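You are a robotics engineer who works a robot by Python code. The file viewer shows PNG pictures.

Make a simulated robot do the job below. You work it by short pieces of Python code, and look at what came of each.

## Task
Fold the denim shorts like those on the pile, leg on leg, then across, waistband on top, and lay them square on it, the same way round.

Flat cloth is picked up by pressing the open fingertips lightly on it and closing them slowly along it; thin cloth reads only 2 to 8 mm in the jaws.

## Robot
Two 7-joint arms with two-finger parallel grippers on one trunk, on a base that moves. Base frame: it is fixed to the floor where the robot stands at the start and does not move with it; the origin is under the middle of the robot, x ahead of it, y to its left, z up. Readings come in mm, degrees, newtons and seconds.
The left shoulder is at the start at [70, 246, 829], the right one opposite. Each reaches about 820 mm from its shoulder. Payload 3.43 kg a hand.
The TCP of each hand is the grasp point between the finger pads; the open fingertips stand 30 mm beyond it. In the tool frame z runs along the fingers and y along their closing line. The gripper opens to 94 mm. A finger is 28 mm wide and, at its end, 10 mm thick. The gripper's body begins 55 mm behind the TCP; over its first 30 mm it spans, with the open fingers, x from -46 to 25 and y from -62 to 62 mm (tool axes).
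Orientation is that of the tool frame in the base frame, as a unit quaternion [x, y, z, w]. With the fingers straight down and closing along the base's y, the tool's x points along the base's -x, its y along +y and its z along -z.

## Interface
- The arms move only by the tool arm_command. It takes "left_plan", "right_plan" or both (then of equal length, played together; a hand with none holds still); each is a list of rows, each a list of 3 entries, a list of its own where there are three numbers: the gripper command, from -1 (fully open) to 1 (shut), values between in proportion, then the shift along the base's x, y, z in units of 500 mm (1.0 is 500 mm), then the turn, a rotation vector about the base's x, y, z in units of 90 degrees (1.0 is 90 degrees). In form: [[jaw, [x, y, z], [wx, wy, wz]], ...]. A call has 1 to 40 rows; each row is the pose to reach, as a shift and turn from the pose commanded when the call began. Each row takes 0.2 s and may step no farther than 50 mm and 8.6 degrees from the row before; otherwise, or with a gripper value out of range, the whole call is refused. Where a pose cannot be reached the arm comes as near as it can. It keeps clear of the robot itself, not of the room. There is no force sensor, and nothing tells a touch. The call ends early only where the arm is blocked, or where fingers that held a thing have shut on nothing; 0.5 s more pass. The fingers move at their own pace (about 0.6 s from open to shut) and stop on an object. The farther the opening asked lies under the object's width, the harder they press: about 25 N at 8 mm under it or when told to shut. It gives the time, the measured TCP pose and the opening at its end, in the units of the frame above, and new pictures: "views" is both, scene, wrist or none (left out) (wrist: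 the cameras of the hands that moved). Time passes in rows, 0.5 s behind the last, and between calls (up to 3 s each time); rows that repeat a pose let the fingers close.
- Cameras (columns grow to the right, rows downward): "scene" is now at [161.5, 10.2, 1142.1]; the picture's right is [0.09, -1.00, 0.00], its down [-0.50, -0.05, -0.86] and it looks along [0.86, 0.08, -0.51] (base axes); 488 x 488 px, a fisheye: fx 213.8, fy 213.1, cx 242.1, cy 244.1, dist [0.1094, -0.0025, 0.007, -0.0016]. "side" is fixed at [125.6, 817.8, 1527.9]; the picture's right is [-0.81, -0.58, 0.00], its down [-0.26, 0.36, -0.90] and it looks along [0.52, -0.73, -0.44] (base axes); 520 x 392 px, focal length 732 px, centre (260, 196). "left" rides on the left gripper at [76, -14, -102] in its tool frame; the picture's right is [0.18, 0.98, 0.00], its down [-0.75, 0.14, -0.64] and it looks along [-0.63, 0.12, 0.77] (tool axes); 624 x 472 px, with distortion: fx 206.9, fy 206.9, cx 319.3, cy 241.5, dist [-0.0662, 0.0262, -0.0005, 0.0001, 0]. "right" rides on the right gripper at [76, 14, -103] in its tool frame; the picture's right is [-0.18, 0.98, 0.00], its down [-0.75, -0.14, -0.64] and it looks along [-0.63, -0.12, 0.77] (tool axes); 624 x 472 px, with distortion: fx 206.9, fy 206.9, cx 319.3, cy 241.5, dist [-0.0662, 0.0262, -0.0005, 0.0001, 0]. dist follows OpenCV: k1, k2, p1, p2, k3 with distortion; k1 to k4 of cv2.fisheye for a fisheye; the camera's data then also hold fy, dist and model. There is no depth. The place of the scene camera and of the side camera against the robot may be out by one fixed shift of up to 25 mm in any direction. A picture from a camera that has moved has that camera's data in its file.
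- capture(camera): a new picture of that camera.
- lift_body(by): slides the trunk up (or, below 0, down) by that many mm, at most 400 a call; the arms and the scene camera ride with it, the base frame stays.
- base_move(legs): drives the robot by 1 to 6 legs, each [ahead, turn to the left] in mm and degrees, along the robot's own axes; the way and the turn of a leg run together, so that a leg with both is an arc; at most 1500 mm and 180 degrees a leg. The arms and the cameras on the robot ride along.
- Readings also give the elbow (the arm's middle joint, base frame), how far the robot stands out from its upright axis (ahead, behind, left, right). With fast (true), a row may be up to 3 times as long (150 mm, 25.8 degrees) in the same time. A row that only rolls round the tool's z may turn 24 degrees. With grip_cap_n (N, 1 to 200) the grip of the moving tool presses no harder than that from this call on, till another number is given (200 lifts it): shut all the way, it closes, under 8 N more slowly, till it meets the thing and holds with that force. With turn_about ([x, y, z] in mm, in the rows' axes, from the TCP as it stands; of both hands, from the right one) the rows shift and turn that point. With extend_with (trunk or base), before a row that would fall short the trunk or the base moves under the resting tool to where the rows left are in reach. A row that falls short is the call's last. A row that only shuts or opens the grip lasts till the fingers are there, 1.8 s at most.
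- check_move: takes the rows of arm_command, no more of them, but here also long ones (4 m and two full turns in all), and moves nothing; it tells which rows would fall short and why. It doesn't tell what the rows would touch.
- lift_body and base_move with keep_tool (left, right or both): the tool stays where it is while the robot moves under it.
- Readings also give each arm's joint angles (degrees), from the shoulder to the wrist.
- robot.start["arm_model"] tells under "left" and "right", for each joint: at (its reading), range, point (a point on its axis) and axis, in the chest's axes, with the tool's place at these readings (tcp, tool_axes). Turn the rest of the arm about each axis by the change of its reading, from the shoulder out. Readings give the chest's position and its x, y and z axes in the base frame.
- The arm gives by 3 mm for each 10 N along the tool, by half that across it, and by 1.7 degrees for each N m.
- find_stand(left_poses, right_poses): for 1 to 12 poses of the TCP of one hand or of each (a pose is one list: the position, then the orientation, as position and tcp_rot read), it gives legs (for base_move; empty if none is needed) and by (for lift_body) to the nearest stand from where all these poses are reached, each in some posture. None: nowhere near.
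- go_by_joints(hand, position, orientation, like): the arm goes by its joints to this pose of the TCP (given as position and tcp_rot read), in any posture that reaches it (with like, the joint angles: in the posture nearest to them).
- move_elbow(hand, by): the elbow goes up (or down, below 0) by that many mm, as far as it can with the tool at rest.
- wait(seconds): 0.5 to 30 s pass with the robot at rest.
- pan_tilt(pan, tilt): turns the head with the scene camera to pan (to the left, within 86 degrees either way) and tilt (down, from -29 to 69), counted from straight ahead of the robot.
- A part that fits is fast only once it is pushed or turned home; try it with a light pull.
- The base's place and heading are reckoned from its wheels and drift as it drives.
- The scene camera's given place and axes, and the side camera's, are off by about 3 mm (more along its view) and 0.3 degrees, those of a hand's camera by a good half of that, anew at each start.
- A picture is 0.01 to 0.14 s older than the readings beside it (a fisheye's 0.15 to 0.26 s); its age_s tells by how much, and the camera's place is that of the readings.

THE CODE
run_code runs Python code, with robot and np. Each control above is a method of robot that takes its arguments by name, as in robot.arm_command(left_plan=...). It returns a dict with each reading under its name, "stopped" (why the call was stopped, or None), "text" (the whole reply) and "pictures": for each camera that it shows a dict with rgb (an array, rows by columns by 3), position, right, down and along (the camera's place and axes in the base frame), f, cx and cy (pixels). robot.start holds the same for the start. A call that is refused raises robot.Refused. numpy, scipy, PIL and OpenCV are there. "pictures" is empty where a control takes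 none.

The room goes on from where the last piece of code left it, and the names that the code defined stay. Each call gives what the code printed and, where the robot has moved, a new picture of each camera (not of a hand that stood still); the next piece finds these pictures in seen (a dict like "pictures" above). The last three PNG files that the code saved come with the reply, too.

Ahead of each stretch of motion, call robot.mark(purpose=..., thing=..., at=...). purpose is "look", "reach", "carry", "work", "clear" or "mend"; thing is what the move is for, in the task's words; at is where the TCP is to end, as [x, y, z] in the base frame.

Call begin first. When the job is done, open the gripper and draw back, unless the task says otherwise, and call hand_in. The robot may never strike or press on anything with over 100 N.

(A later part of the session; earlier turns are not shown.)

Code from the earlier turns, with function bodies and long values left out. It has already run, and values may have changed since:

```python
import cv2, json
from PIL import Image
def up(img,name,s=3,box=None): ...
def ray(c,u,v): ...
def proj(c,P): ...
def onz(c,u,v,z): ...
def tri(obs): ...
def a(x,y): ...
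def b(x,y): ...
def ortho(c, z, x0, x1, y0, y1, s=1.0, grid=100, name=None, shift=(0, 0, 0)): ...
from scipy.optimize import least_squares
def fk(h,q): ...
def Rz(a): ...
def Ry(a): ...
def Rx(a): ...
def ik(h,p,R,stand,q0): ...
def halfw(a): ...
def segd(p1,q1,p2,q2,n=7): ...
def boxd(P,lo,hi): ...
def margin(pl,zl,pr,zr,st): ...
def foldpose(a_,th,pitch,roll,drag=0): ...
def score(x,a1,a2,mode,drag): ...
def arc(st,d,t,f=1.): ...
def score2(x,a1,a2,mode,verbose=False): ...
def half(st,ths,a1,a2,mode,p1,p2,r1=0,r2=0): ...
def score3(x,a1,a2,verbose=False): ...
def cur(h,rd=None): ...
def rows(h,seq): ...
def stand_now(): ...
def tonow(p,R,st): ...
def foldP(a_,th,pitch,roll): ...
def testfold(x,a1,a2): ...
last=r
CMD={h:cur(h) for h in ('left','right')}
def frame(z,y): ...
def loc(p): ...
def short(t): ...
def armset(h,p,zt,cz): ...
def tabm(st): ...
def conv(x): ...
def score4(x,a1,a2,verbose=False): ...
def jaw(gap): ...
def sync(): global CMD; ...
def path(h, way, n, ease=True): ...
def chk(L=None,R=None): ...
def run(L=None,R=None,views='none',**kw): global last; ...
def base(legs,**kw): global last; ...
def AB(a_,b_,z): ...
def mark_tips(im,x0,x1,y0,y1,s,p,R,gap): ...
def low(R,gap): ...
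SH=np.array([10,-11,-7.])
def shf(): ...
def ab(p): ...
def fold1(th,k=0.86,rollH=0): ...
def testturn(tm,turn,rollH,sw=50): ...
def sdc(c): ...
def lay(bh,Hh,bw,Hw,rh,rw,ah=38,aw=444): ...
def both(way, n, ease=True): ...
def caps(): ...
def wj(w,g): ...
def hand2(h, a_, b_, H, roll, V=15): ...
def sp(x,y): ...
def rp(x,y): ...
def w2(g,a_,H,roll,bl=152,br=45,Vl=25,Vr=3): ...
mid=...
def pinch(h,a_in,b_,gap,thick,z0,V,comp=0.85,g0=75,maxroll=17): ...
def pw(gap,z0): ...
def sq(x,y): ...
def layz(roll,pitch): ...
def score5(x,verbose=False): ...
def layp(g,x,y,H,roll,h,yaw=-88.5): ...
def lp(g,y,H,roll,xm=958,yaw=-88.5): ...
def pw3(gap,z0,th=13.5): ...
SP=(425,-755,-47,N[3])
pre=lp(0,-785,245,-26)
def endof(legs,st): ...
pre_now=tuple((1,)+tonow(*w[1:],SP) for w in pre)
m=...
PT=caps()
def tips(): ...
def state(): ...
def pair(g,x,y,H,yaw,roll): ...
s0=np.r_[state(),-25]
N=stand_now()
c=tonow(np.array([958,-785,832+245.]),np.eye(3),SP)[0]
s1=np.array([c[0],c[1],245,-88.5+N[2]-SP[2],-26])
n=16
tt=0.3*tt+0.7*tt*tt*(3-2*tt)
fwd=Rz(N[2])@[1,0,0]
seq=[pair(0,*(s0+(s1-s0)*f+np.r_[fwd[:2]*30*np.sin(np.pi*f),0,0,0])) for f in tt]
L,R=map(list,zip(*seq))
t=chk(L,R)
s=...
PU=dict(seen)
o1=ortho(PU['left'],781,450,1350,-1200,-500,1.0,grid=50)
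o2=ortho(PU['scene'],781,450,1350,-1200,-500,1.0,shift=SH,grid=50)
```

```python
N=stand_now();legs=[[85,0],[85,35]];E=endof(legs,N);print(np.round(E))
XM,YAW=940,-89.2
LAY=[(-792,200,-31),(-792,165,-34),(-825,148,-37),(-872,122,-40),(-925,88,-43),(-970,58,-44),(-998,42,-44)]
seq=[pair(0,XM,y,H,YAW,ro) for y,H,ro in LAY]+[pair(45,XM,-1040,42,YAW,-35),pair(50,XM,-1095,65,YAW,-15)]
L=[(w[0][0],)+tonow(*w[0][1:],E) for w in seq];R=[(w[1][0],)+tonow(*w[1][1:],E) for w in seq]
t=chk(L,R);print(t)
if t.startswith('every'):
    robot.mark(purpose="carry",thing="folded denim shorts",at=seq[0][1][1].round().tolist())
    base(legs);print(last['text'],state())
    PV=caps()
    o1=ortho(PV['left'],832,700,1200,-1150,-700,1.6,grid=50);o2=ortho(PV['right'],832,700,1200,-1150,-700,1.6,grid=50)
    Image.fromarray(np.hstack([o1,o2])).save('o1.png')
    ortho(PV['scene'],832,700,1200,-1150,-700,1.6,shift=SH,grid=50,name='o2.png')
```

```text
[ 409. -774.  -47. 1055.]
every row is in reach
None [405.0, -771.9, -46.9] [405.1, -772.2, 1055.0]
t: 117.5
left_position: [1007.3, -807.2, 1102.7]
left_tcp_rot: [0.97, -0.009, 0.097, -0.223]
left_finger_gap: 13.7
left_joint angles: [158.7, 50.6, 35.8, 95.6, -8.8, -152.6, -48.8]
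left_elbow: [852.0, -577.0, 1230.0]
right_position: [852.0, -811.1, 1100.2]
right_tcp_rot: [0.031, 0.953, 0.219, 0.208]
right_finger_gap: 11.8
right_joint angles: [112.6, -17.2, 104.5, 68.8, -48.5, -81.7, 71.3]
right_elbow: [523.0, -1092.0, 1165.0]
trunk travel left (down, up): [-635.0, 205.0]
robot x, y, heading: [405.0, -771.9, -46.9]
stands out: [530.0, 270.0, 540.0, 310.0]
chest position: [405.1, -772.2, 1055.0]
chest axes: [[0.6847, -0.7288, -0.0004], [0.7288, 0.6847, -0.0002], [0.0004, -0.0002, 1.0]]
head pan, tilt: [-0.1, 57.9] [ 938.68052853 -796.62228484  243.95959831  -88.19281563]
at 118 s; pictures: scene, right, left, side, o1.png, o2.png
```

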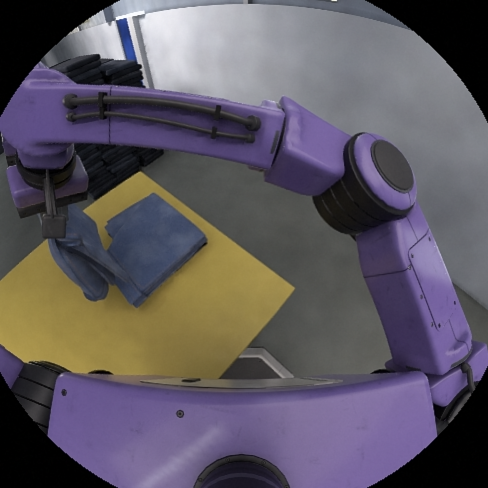

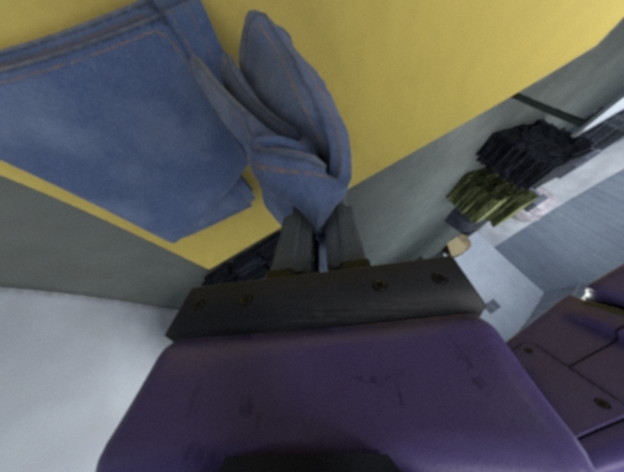

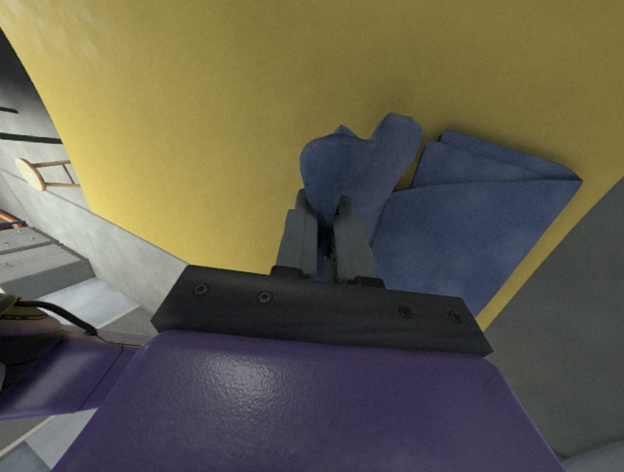

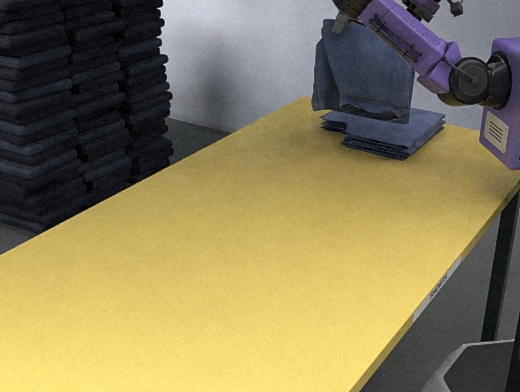

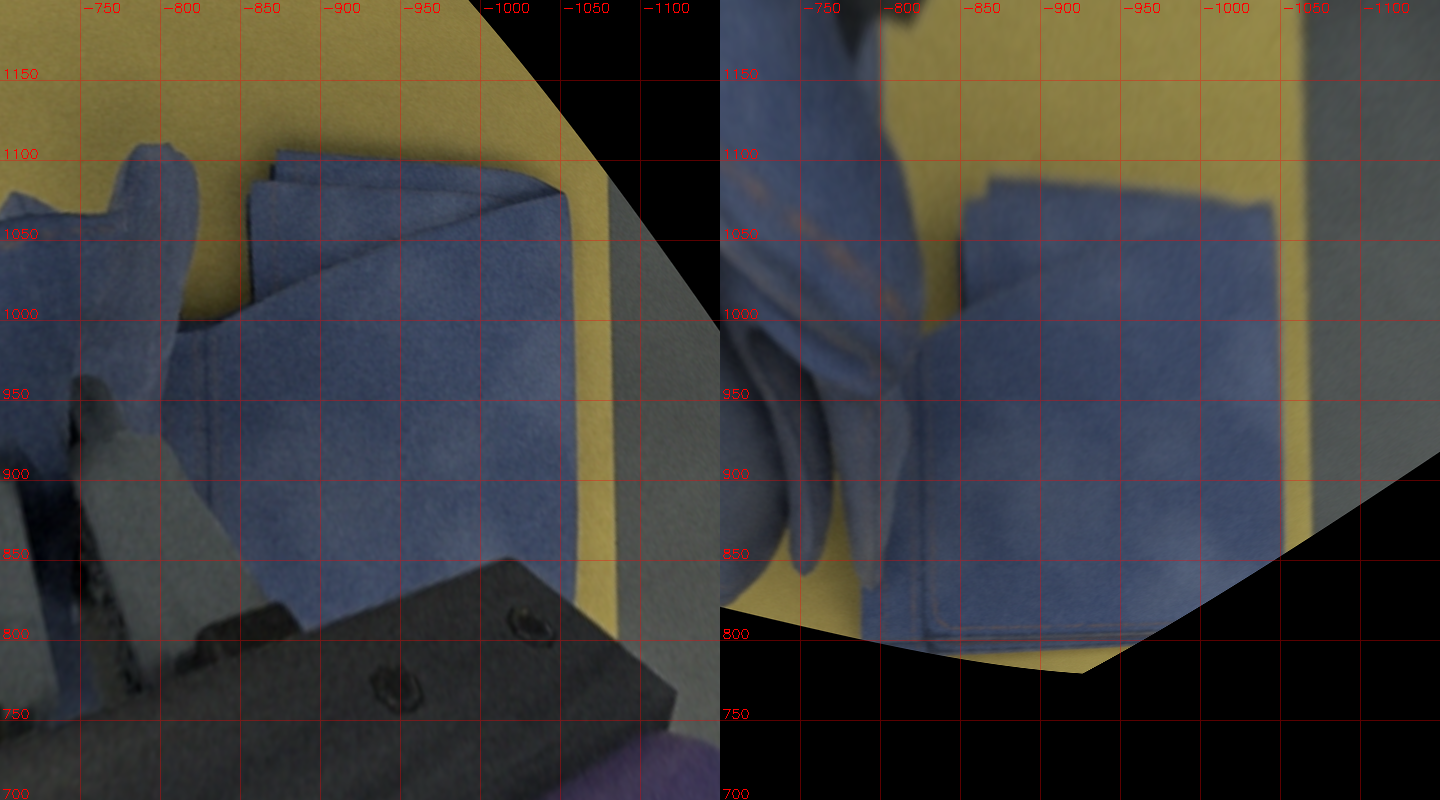

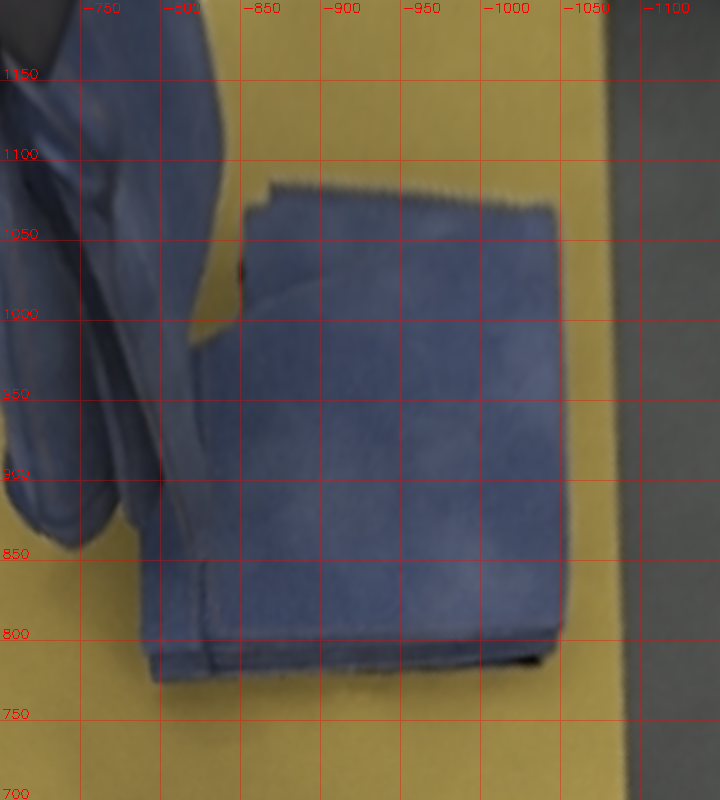

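```python
XM,YAW=945,-88.4
for y0 in (-778,-784,-790):
    way=[pair(0,XM,y,H,YAW,ro) for y,H,ro in [(y0-4,208,-31),(y0,170,-34),(-812,149,-37),(-860,122,-40),(-912,88,-43),(-950,63,-44)]]
    L,R=both(way,16);t=chk(L,R);print(y0,t)
    if t.startswith('every'):break
if t.startswith('every'):
    robot.mark(purpose="carry",thing="folded denim shorts, onto the pile",at=R[-1][1].round().tolist())
    run(L,R)
    PX=caps()
    ortho(PX['scene'],848,720,1170,-1120,-700,1.8,shift=SH,grid=50,name='o2.png')
    up(PX['side']['rgb'],'side.png',8,(300,50,470,175))
```

```text
-778 every row is in reach
left cmd [1014.3 -968.5  916.1] meas-cmd [-0.7 -0.5 -0.2] rot err 0.1 gap 14.1
right cmd [ 857.9 -971.3  914.6] meas-cmd [0.2 0.  0.3] rot err 0.3 gap 11.8
at 126 s; pictures: scene, right, left, side, o2.png, side.png
```

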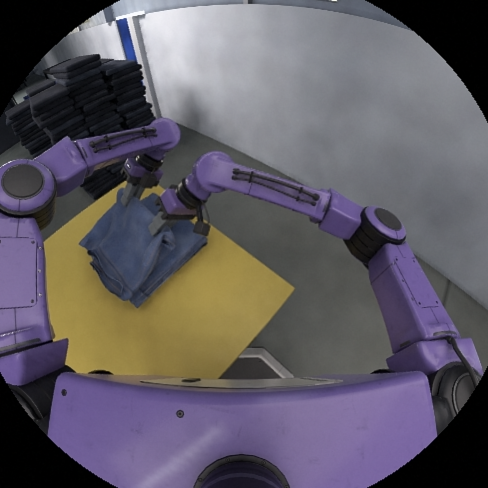

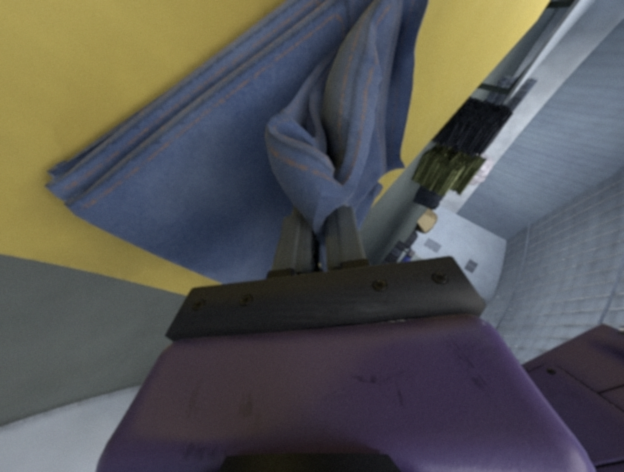

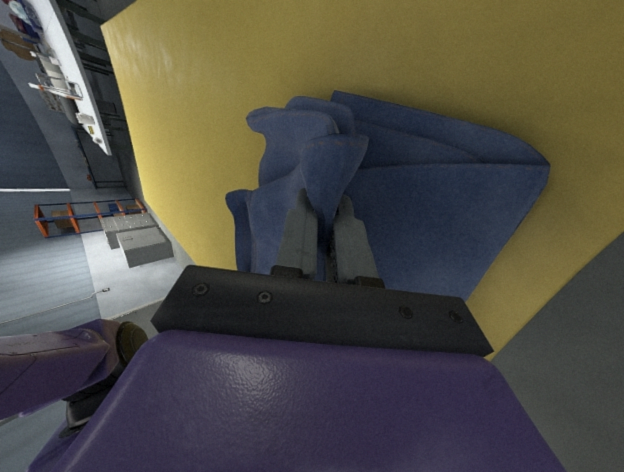

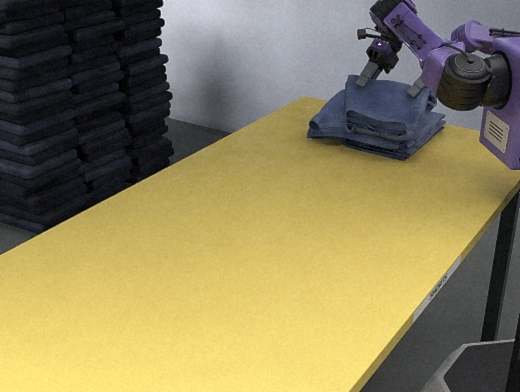

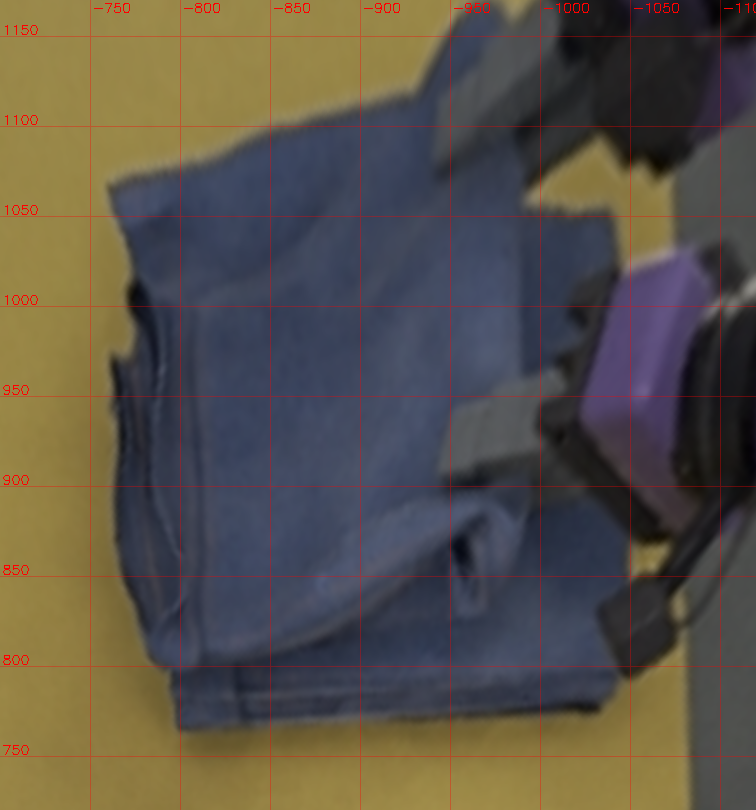

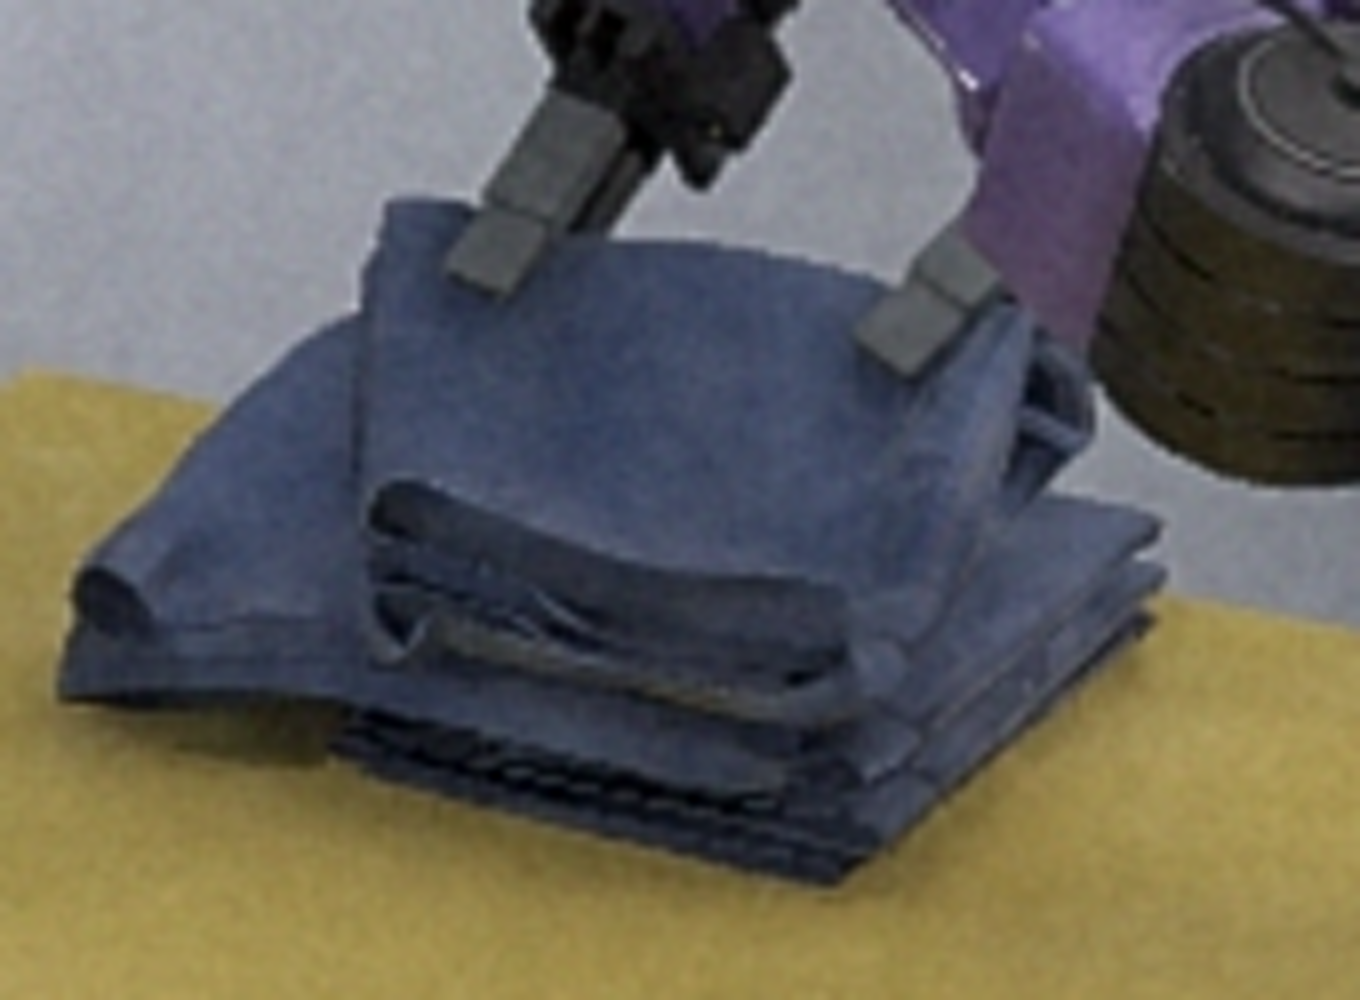

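```python
way=[pair(0,XM,y,H,YAW,ro) for y,H,ro in [(-975,48,-44),(-990,35,-44)]]
L,R=both(way,5);t=chk(L,R);print(t)
if t.startswith('every'):
    robot.mark(purpose="carry",thing="folded denim shorts, onto the pile",at=R[-1][1].round().tolist())
    run(L,R)
    PY=caps()
    o1=ortho(PY['scene'],845,720,1170,-1120,-700,1.8,shift=SH,grid=50);o2=ortho(PY['left'],838,720,1170,-1120,-700,1.8,grid=50)
    Image.fromarray(np.hstack([o1,o2])).save('o1.png')
    up(PY['side']['rgb'],'side.png',8,(300,50,470,175))
```

```text
every row is in reach
left cmd [ 1014.3 -1008.5   888.1] meas-cmd [-0.9  0.3 -0. ] rot err 0.1 gap 14.1
right cmd [  857.9 -1011.3   886.6] meas-cmd [-0.2  0.2  0.4] rot err 0.2 gap 11.8
at 130 s; pictures: scene, right, left, side, o1.png, side.png
```

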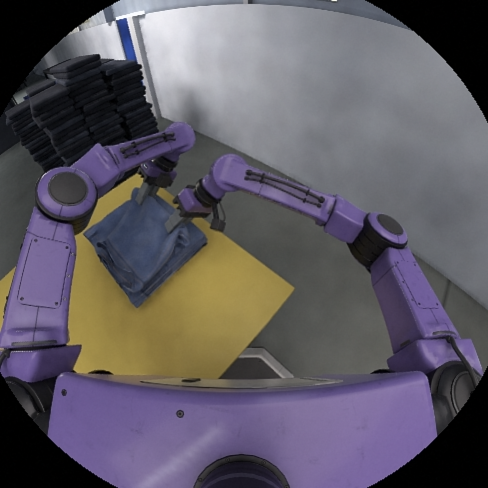

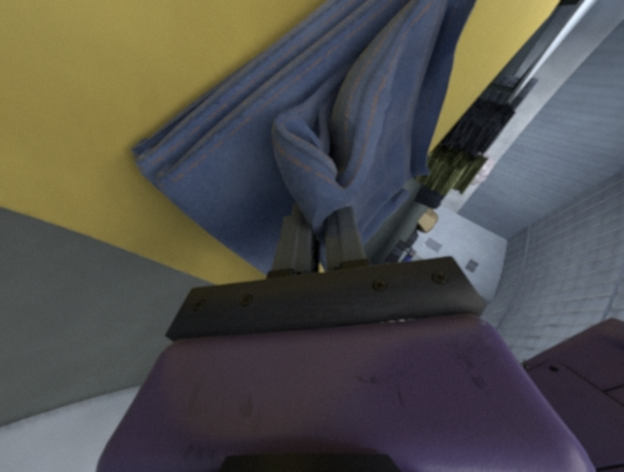

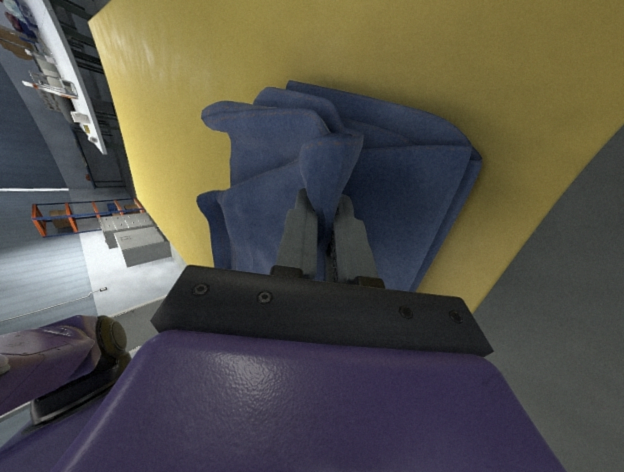

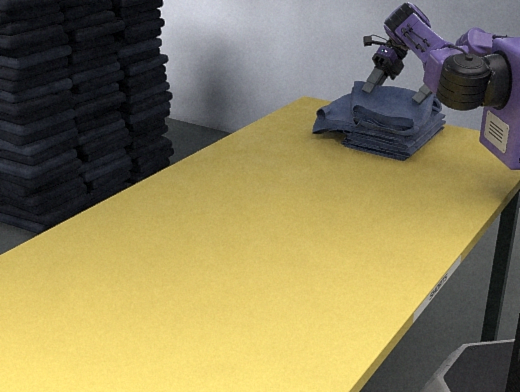

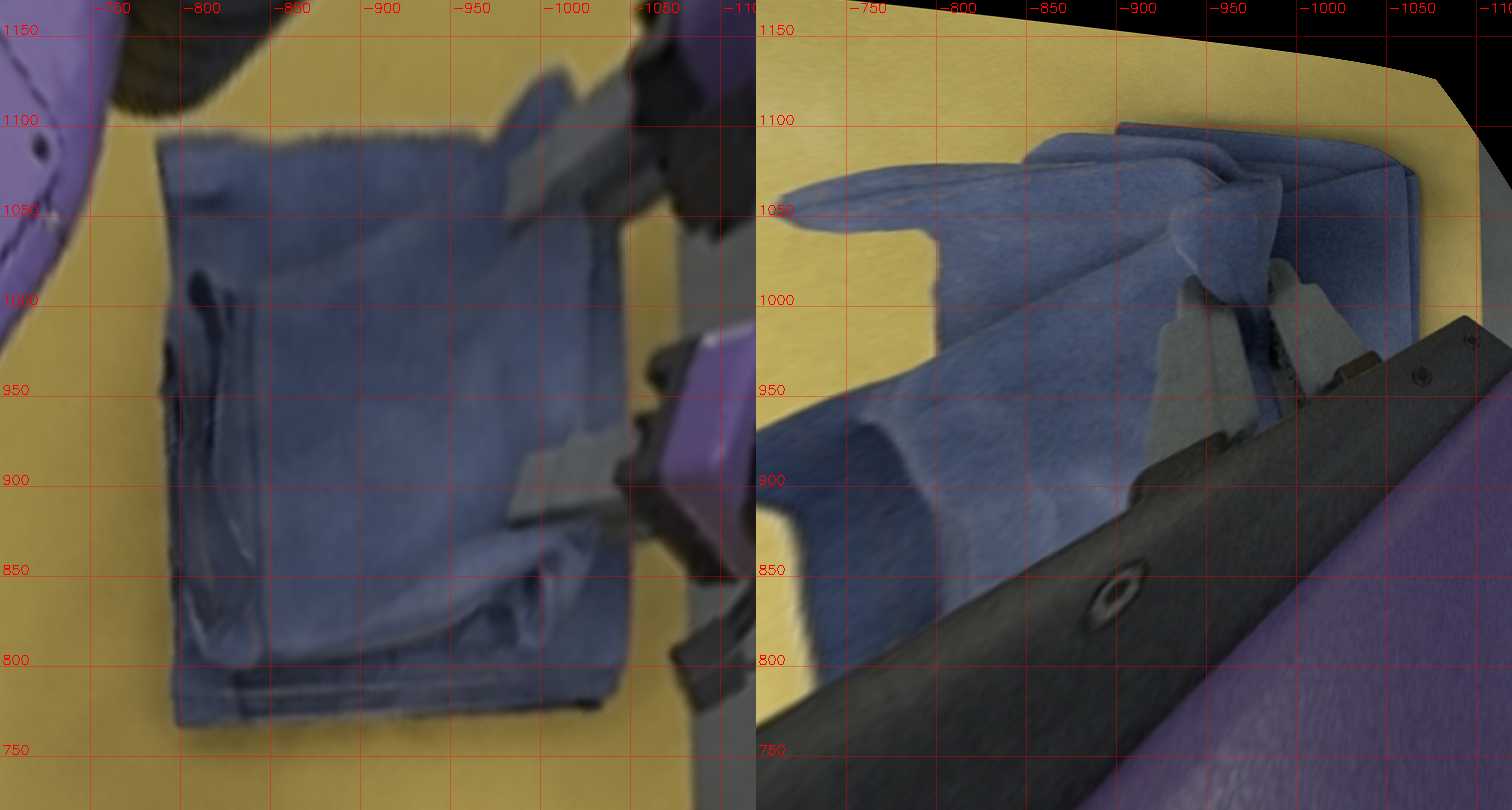

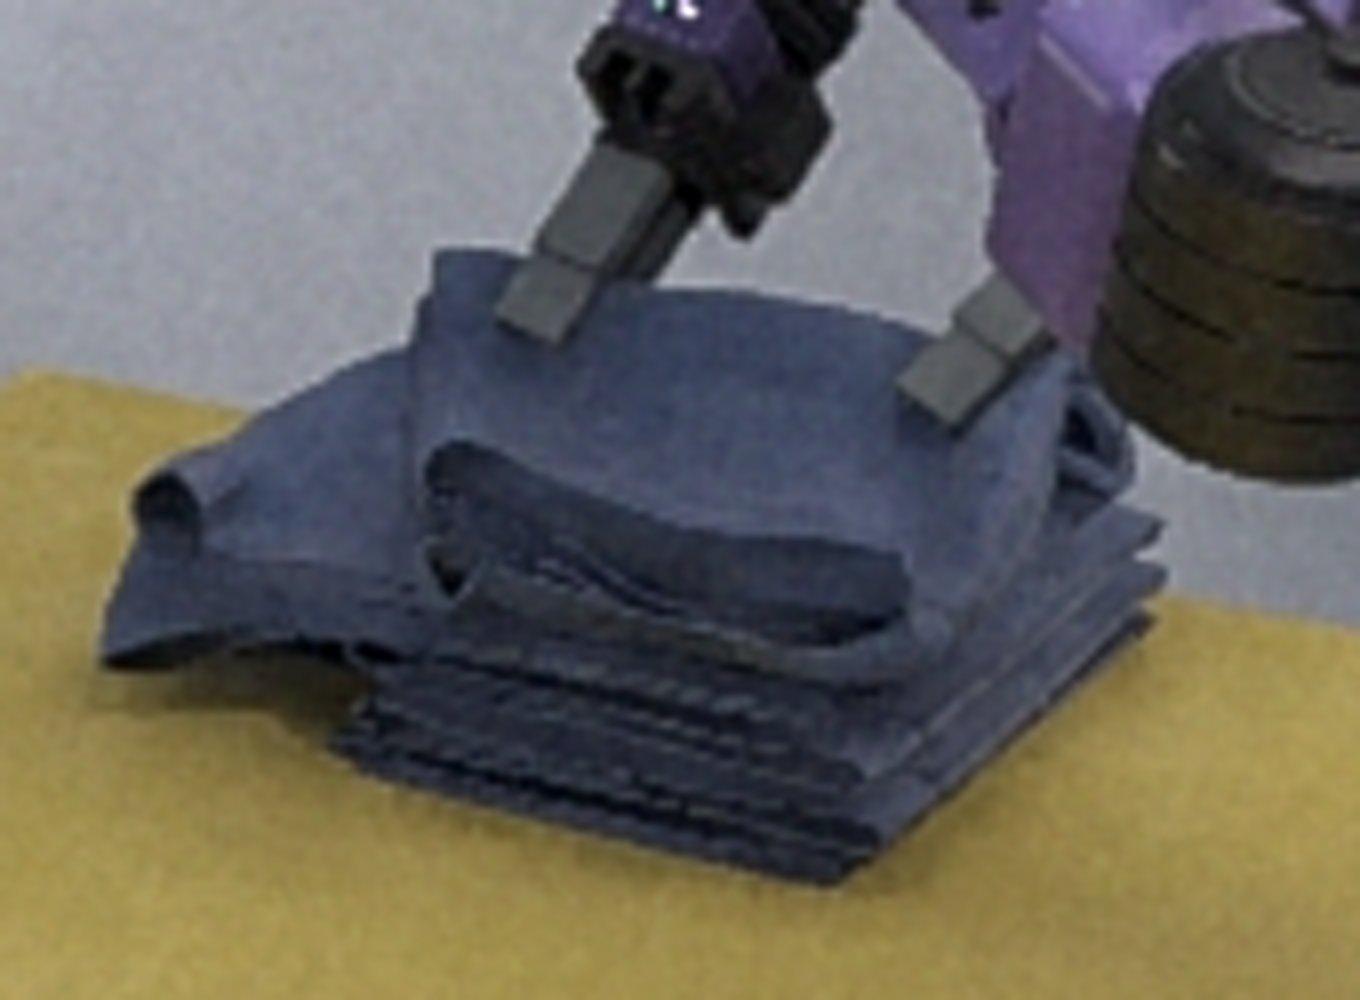

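```python
XM=943
A1=[pair(0,XM,y,H,YAW,-44) for y,H in ((-996,34),(-1002,33),(-1005,32))]
for reach in (85,75,65):
    A2=[pair(44,XM,-1005,33,YAW,-44)]*2+[pair(44+10*f,XM,-1005-reach*f,33+52*f**2.5,YAW,-44+30*f) for f in (.08,.24,.44,.64,.84,1)]
    L,R=map(list,zip(*(A1+A2)))
    t=chk(L,R);print(reach,t)
    if t.startswith('every'):break
if t.startswith('every'):
    robot.mark(purpose="carry",thing="folded denim shorts, onto the pile",at=R[2][1].round().tolist())
    run(L[:3],R[:3])
    robot.mark(purpose="clear",thing="folded denim shorts",at=R[-1][1].round().tolist())
    run(L[3:],R[3:])
    PZ=caps()
    o1=ortho(PZ['scene'],848,720,1170,-1120,-700,1.8,shift=SH,grid=50);o2=ortho(PZ['left'],845,720,1170,-1120,-700,1.8,grid=50)
    Image.fromarray(np.hstack([o1,o2])).save('o1.png')
    up(PZ['side']['rgb'],'side.png',8,(300,50,470,175))
```

```text
85 every row is in reach
left cmd [ 1012.3 -1023.5   885.1] meas-cmd [-0.7  0.5 -0. ] rot err 0.1 gap 13.7
right cmd [  855.9 -1026.3   883.6] meas-cmd [0.2 0.3 0.1] rot err 0.3 gap 11.8
left cmd [ 1011.9 -1095.2   945.5] meas-cmd [ 0.2 -0.3  0.5] rot err 0.0 gap 54.3
right cmd [  855.5 -1099.    943.4] meas-cmd [ 0.2 -0.4  0.4] rot err 0.1 gap 54.0
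at 134 s; pictures: scene, right, left, side, o1.png, side.png
```

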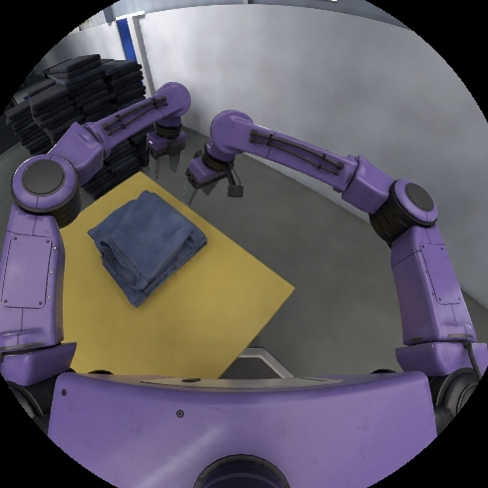

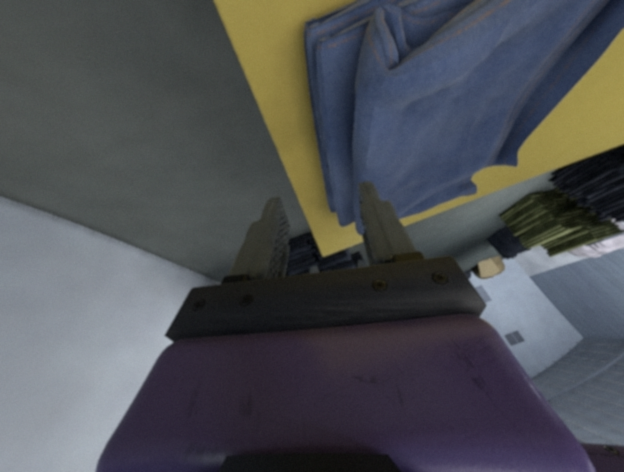

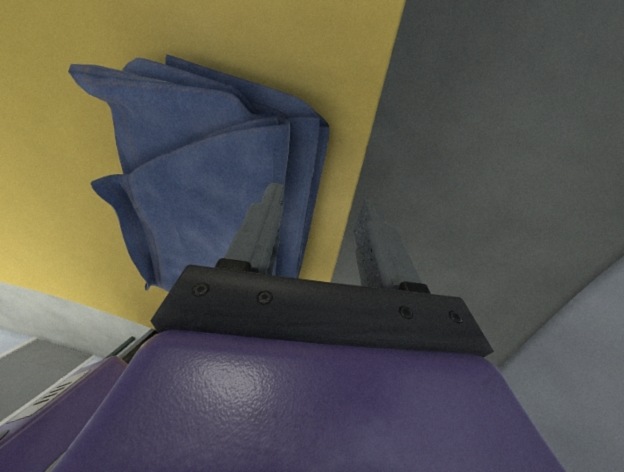

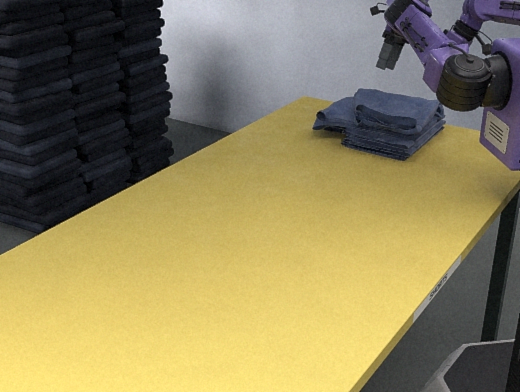

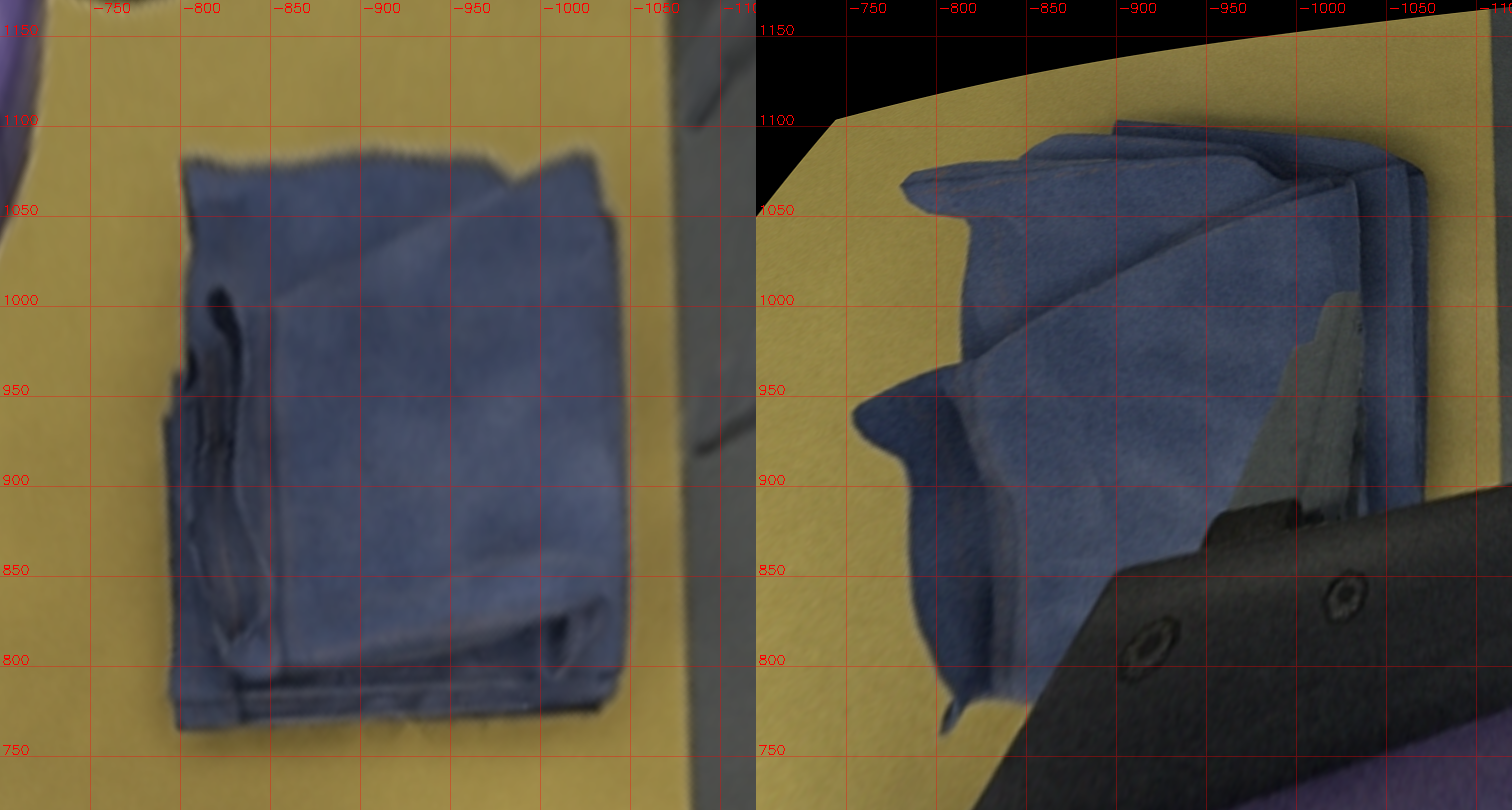

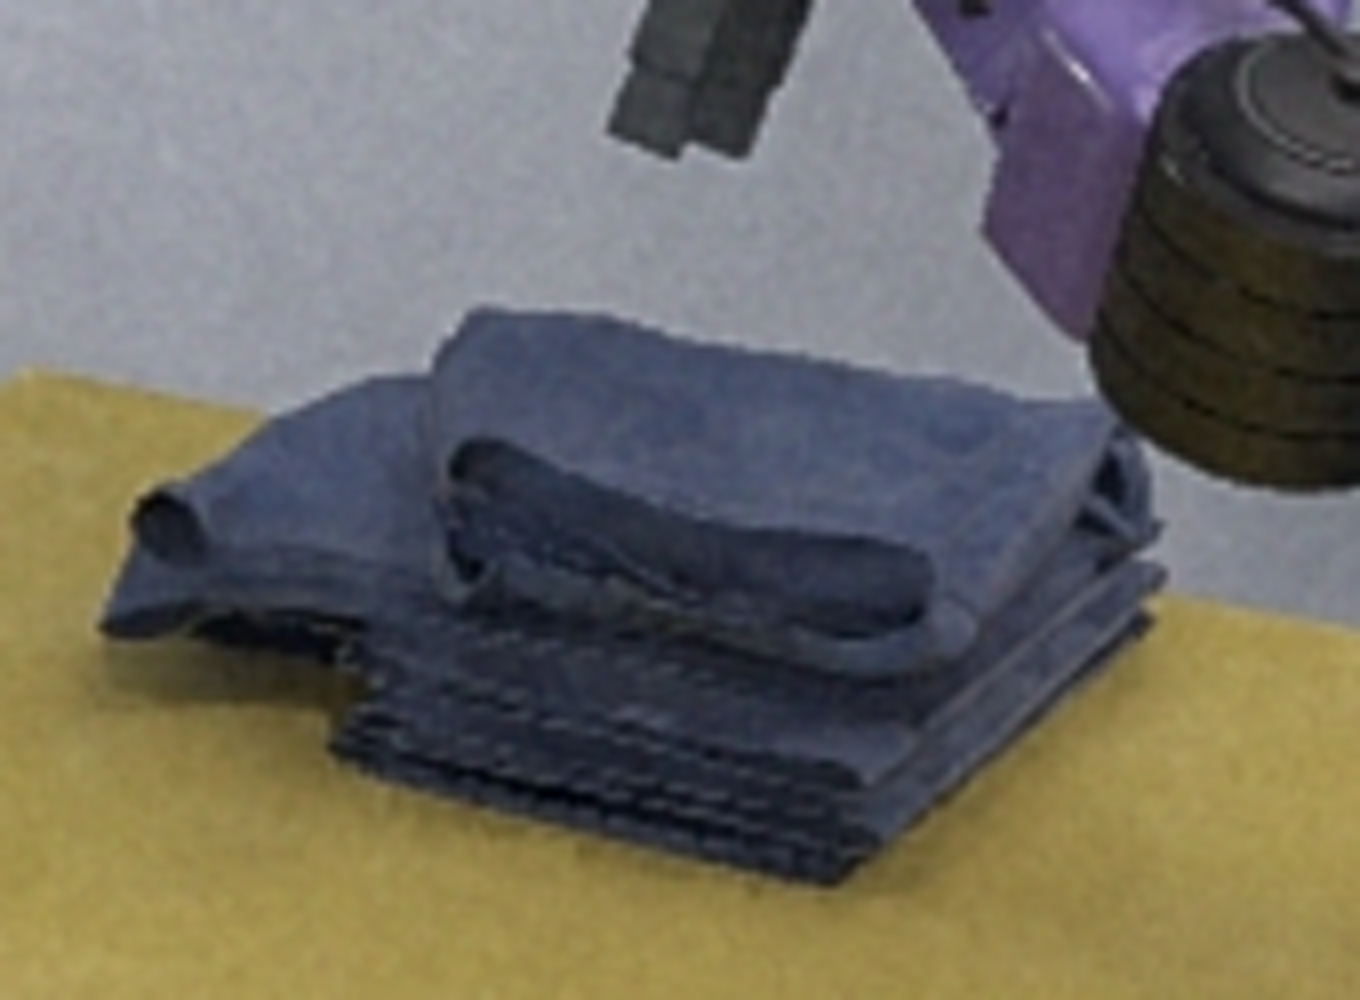

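```python
Sc=sdc(PZ['scene'])
# side camera carried into the present wheel reckoning by the pile's known corners
src=np.array([[1003,-777],[815,-774],[828,-1033],[1093,-1026],[1107,-840]],float);dst=np.array([[987,-789],[797,-790],[806,-1052],[1076,-1049],[1094,-868]],float)
M,_=cv2.estimateAffinePartial2D(src,dst,method=cv2.LMEDS);th=np.degrees(np.arctan2(M[1,0],M[0,0]));Q=Rz(th);tv=np.r_[dst.mean(0),0]-Q@np.r_[src.mean(0),0];print(th,tv)
Sd=sdc(PZ['side']);Sd.update(position=Q@Sd['position']+tv,right=Q@Sd['right'],down=Q@Sd['down'],along=Q@Sd['along'])
def sq(x,y):return (Sd,300+(x+.5)/8-.5,50+(y+.5)/8-.5)
print('band top outer',tri([sq(480,438),(PZ['left'],91,183),(PZ['right'],516,165)]))
print('hem loop',tri([sq(160,490),(PZ['left'],69,68),(PZ['right'],476,191)]))
print('fold far',tri([sq(475,312),(PZ['left'],289,120)]))
print('fold near top',tri([sq(1105,402),(PZ['right'],388,70)]))
up(PZ['scene']['rgb'],'s.png',8,(70,175,220,320));up(PZ['right']['rgb'],'r.png',4,(280,0,624,260));up(PZ['left']['rgb'],'l.png',4,(50,40,350,310))
```

```text
-1.1009385339794218 [ 0.07921642 -1.14226197  0.        ]
band top outer (array([ 964. , -836.8,  894.6]), [5.1, 5.9, 3.8])
hem loop (array([1065.2, -810.9,  863.9]), [3.9, 4.4, 4.9])
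fold far (array([ 1068.1, -1041. ,   868.1]), [2.5, 2.5])
fold near top (array([  817.4, -1027.9,   881.7]), [4.7, 4.7])
at 134 s; pictures: s.png, r.png, l.png
```

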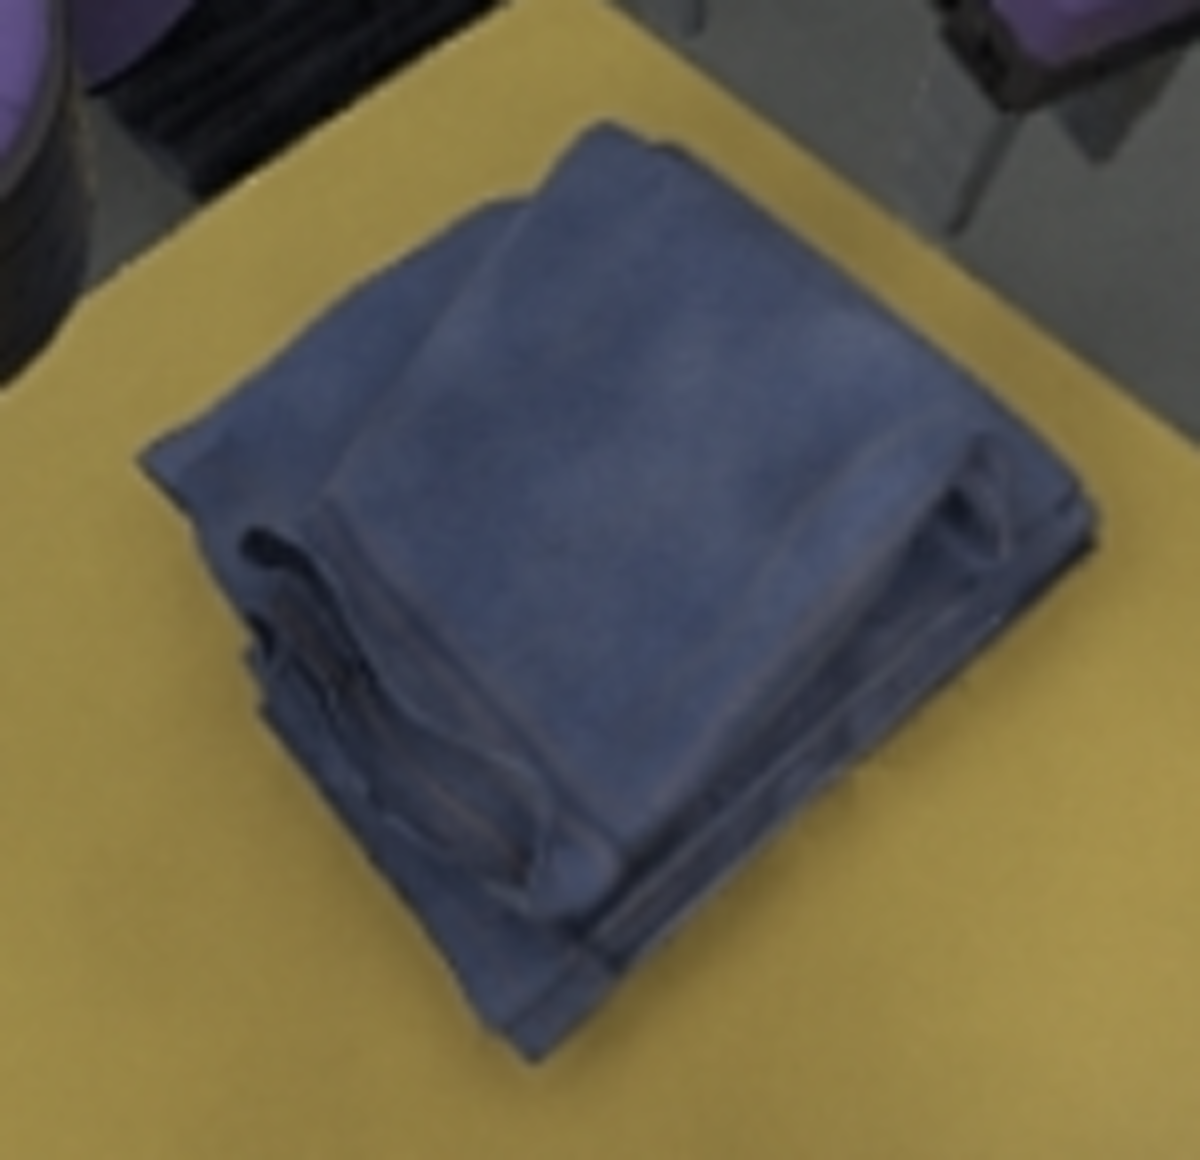

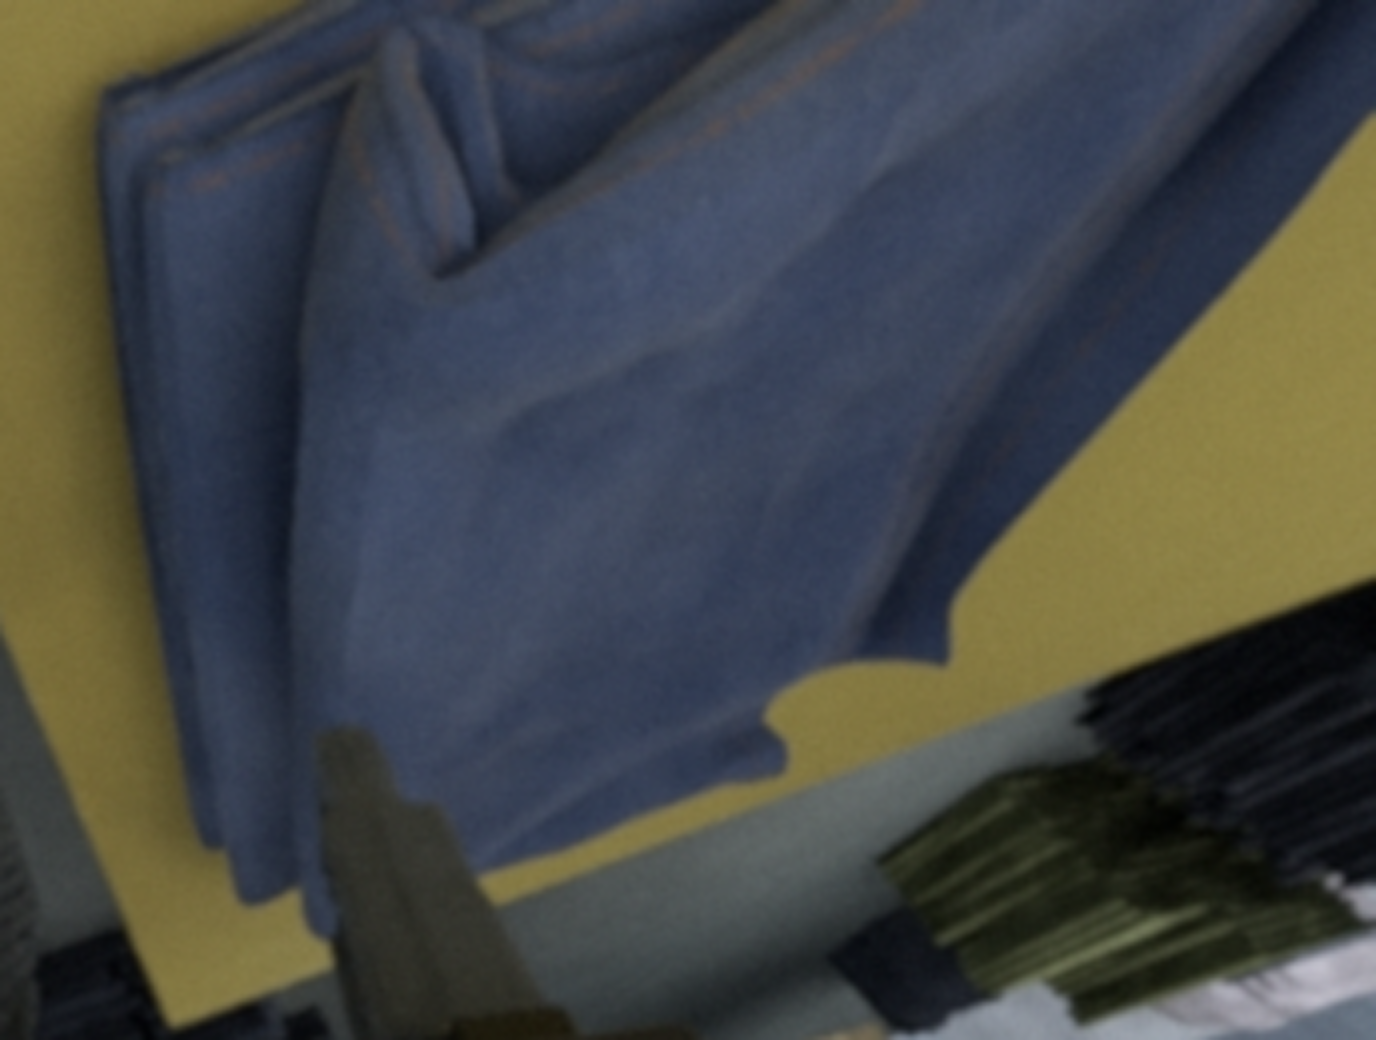

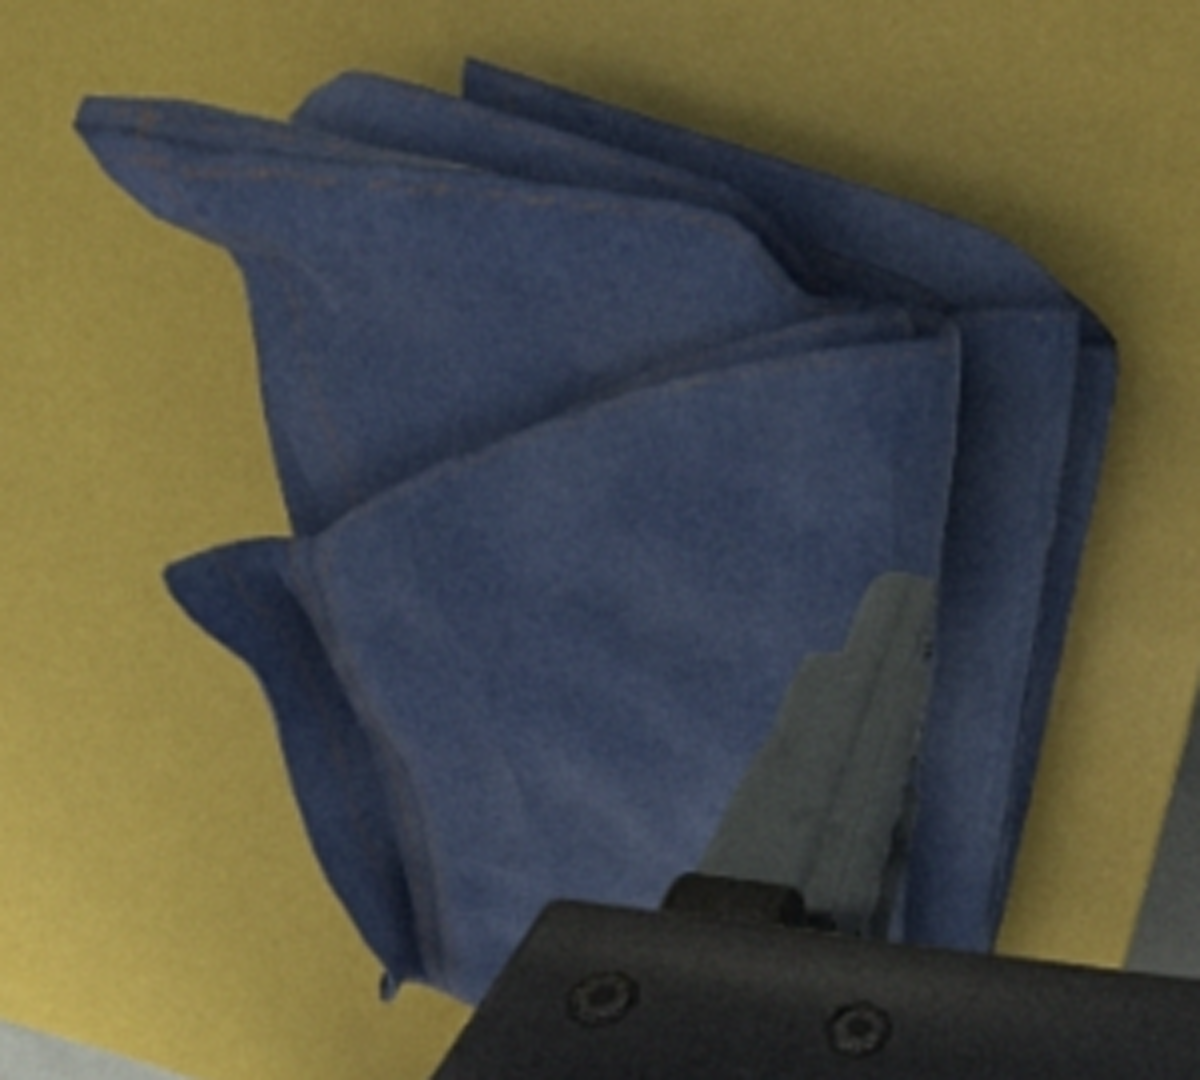

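```python
def patp(g,y,z,roll,xl=944,xr=836):
    out=[]
    for h,x in (('left',xl),('right',xr)):
        j,p,Rm=layp(g,x,y,0,roll,h,YAW)
        zl=min((p+Rm@[dx,sy*(g/2+8),30])[2] for dx in (-12.5,12.5) for sy in (-1,1))
        out.append((j,p+[0,0,z-zl],Rm))
    return tuple(out)
way=[patp(20,-1010,922,-22,990,858),patp(0,-895,893,-32),patp(0,-858,877,-35),patp(0,-838,862,-35),patp(0,-826,851,-35)]
L,R=both(way,11);L+=[L[-1]];R+=[R[-1]]
upw=[patp(0,-820,866,-35),patp(10,-822,895,-35),patp(40,-840,935,-33,955,830),patp(75,-865,972,-30,970,822),patp(94,-885,1000,-28,980,818),patp(94,-892,1010,-27,984,816)]
L2,R2=map(list,zip(*upw))
t=chk(L+L2,R+R2);print(t)
if t.startswith('every'):
    robot.mark(purpose="work",thing="waistband, smooth it down",at=R[-1][1].round().tolist())
    run(L,R)
    PPa=caps()
    robot.mark(purpose="clear",thing="folded denim shorts",at=R2[-1][1].round().tolist())
    run(L2,R2)
    PPb=caps()
    Image.fromarray(np.vstack([cv2.resize(c['side']['rgb'][75:170,300:470],None,fx=6,fy=6,interpolation=cv2.INTER_CUBIC) for c in (PZ,PPa,PPb)])).save('side.png')
    o1=ortho(PPb['right'],855,720,1170,-1120,-700,1.8,grid=50);o2=ortho(PPb['left'],855,720,1170,-1120,-700,1.8,grid=50)
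    Image.fromarray(np.hstack([o1,o2])).save('o1.png')
```

```text
every row is in reach
left cmd [ 938.2 -843.   881.8] meas-cmd [-0.6 -0.3  0.3] rot err 0.3 gap 0.0
right cmd [ 823.8 -841.9  882.2] meas-cmd [-0.5  0.1  0.4] rot err 0.1 gap 0.0
Traceback (most recent call last):
  File "code66", line 19, in <module>
    run(L2,R2)
    ~~~^^^^^^^
  File "code18", line 27, in run
    r=robot.arm_command(**kw);last=r
Refused: row 3 steps farther than a row can; nothing moved
at 137 s; pictures: scene, right, left, side
```

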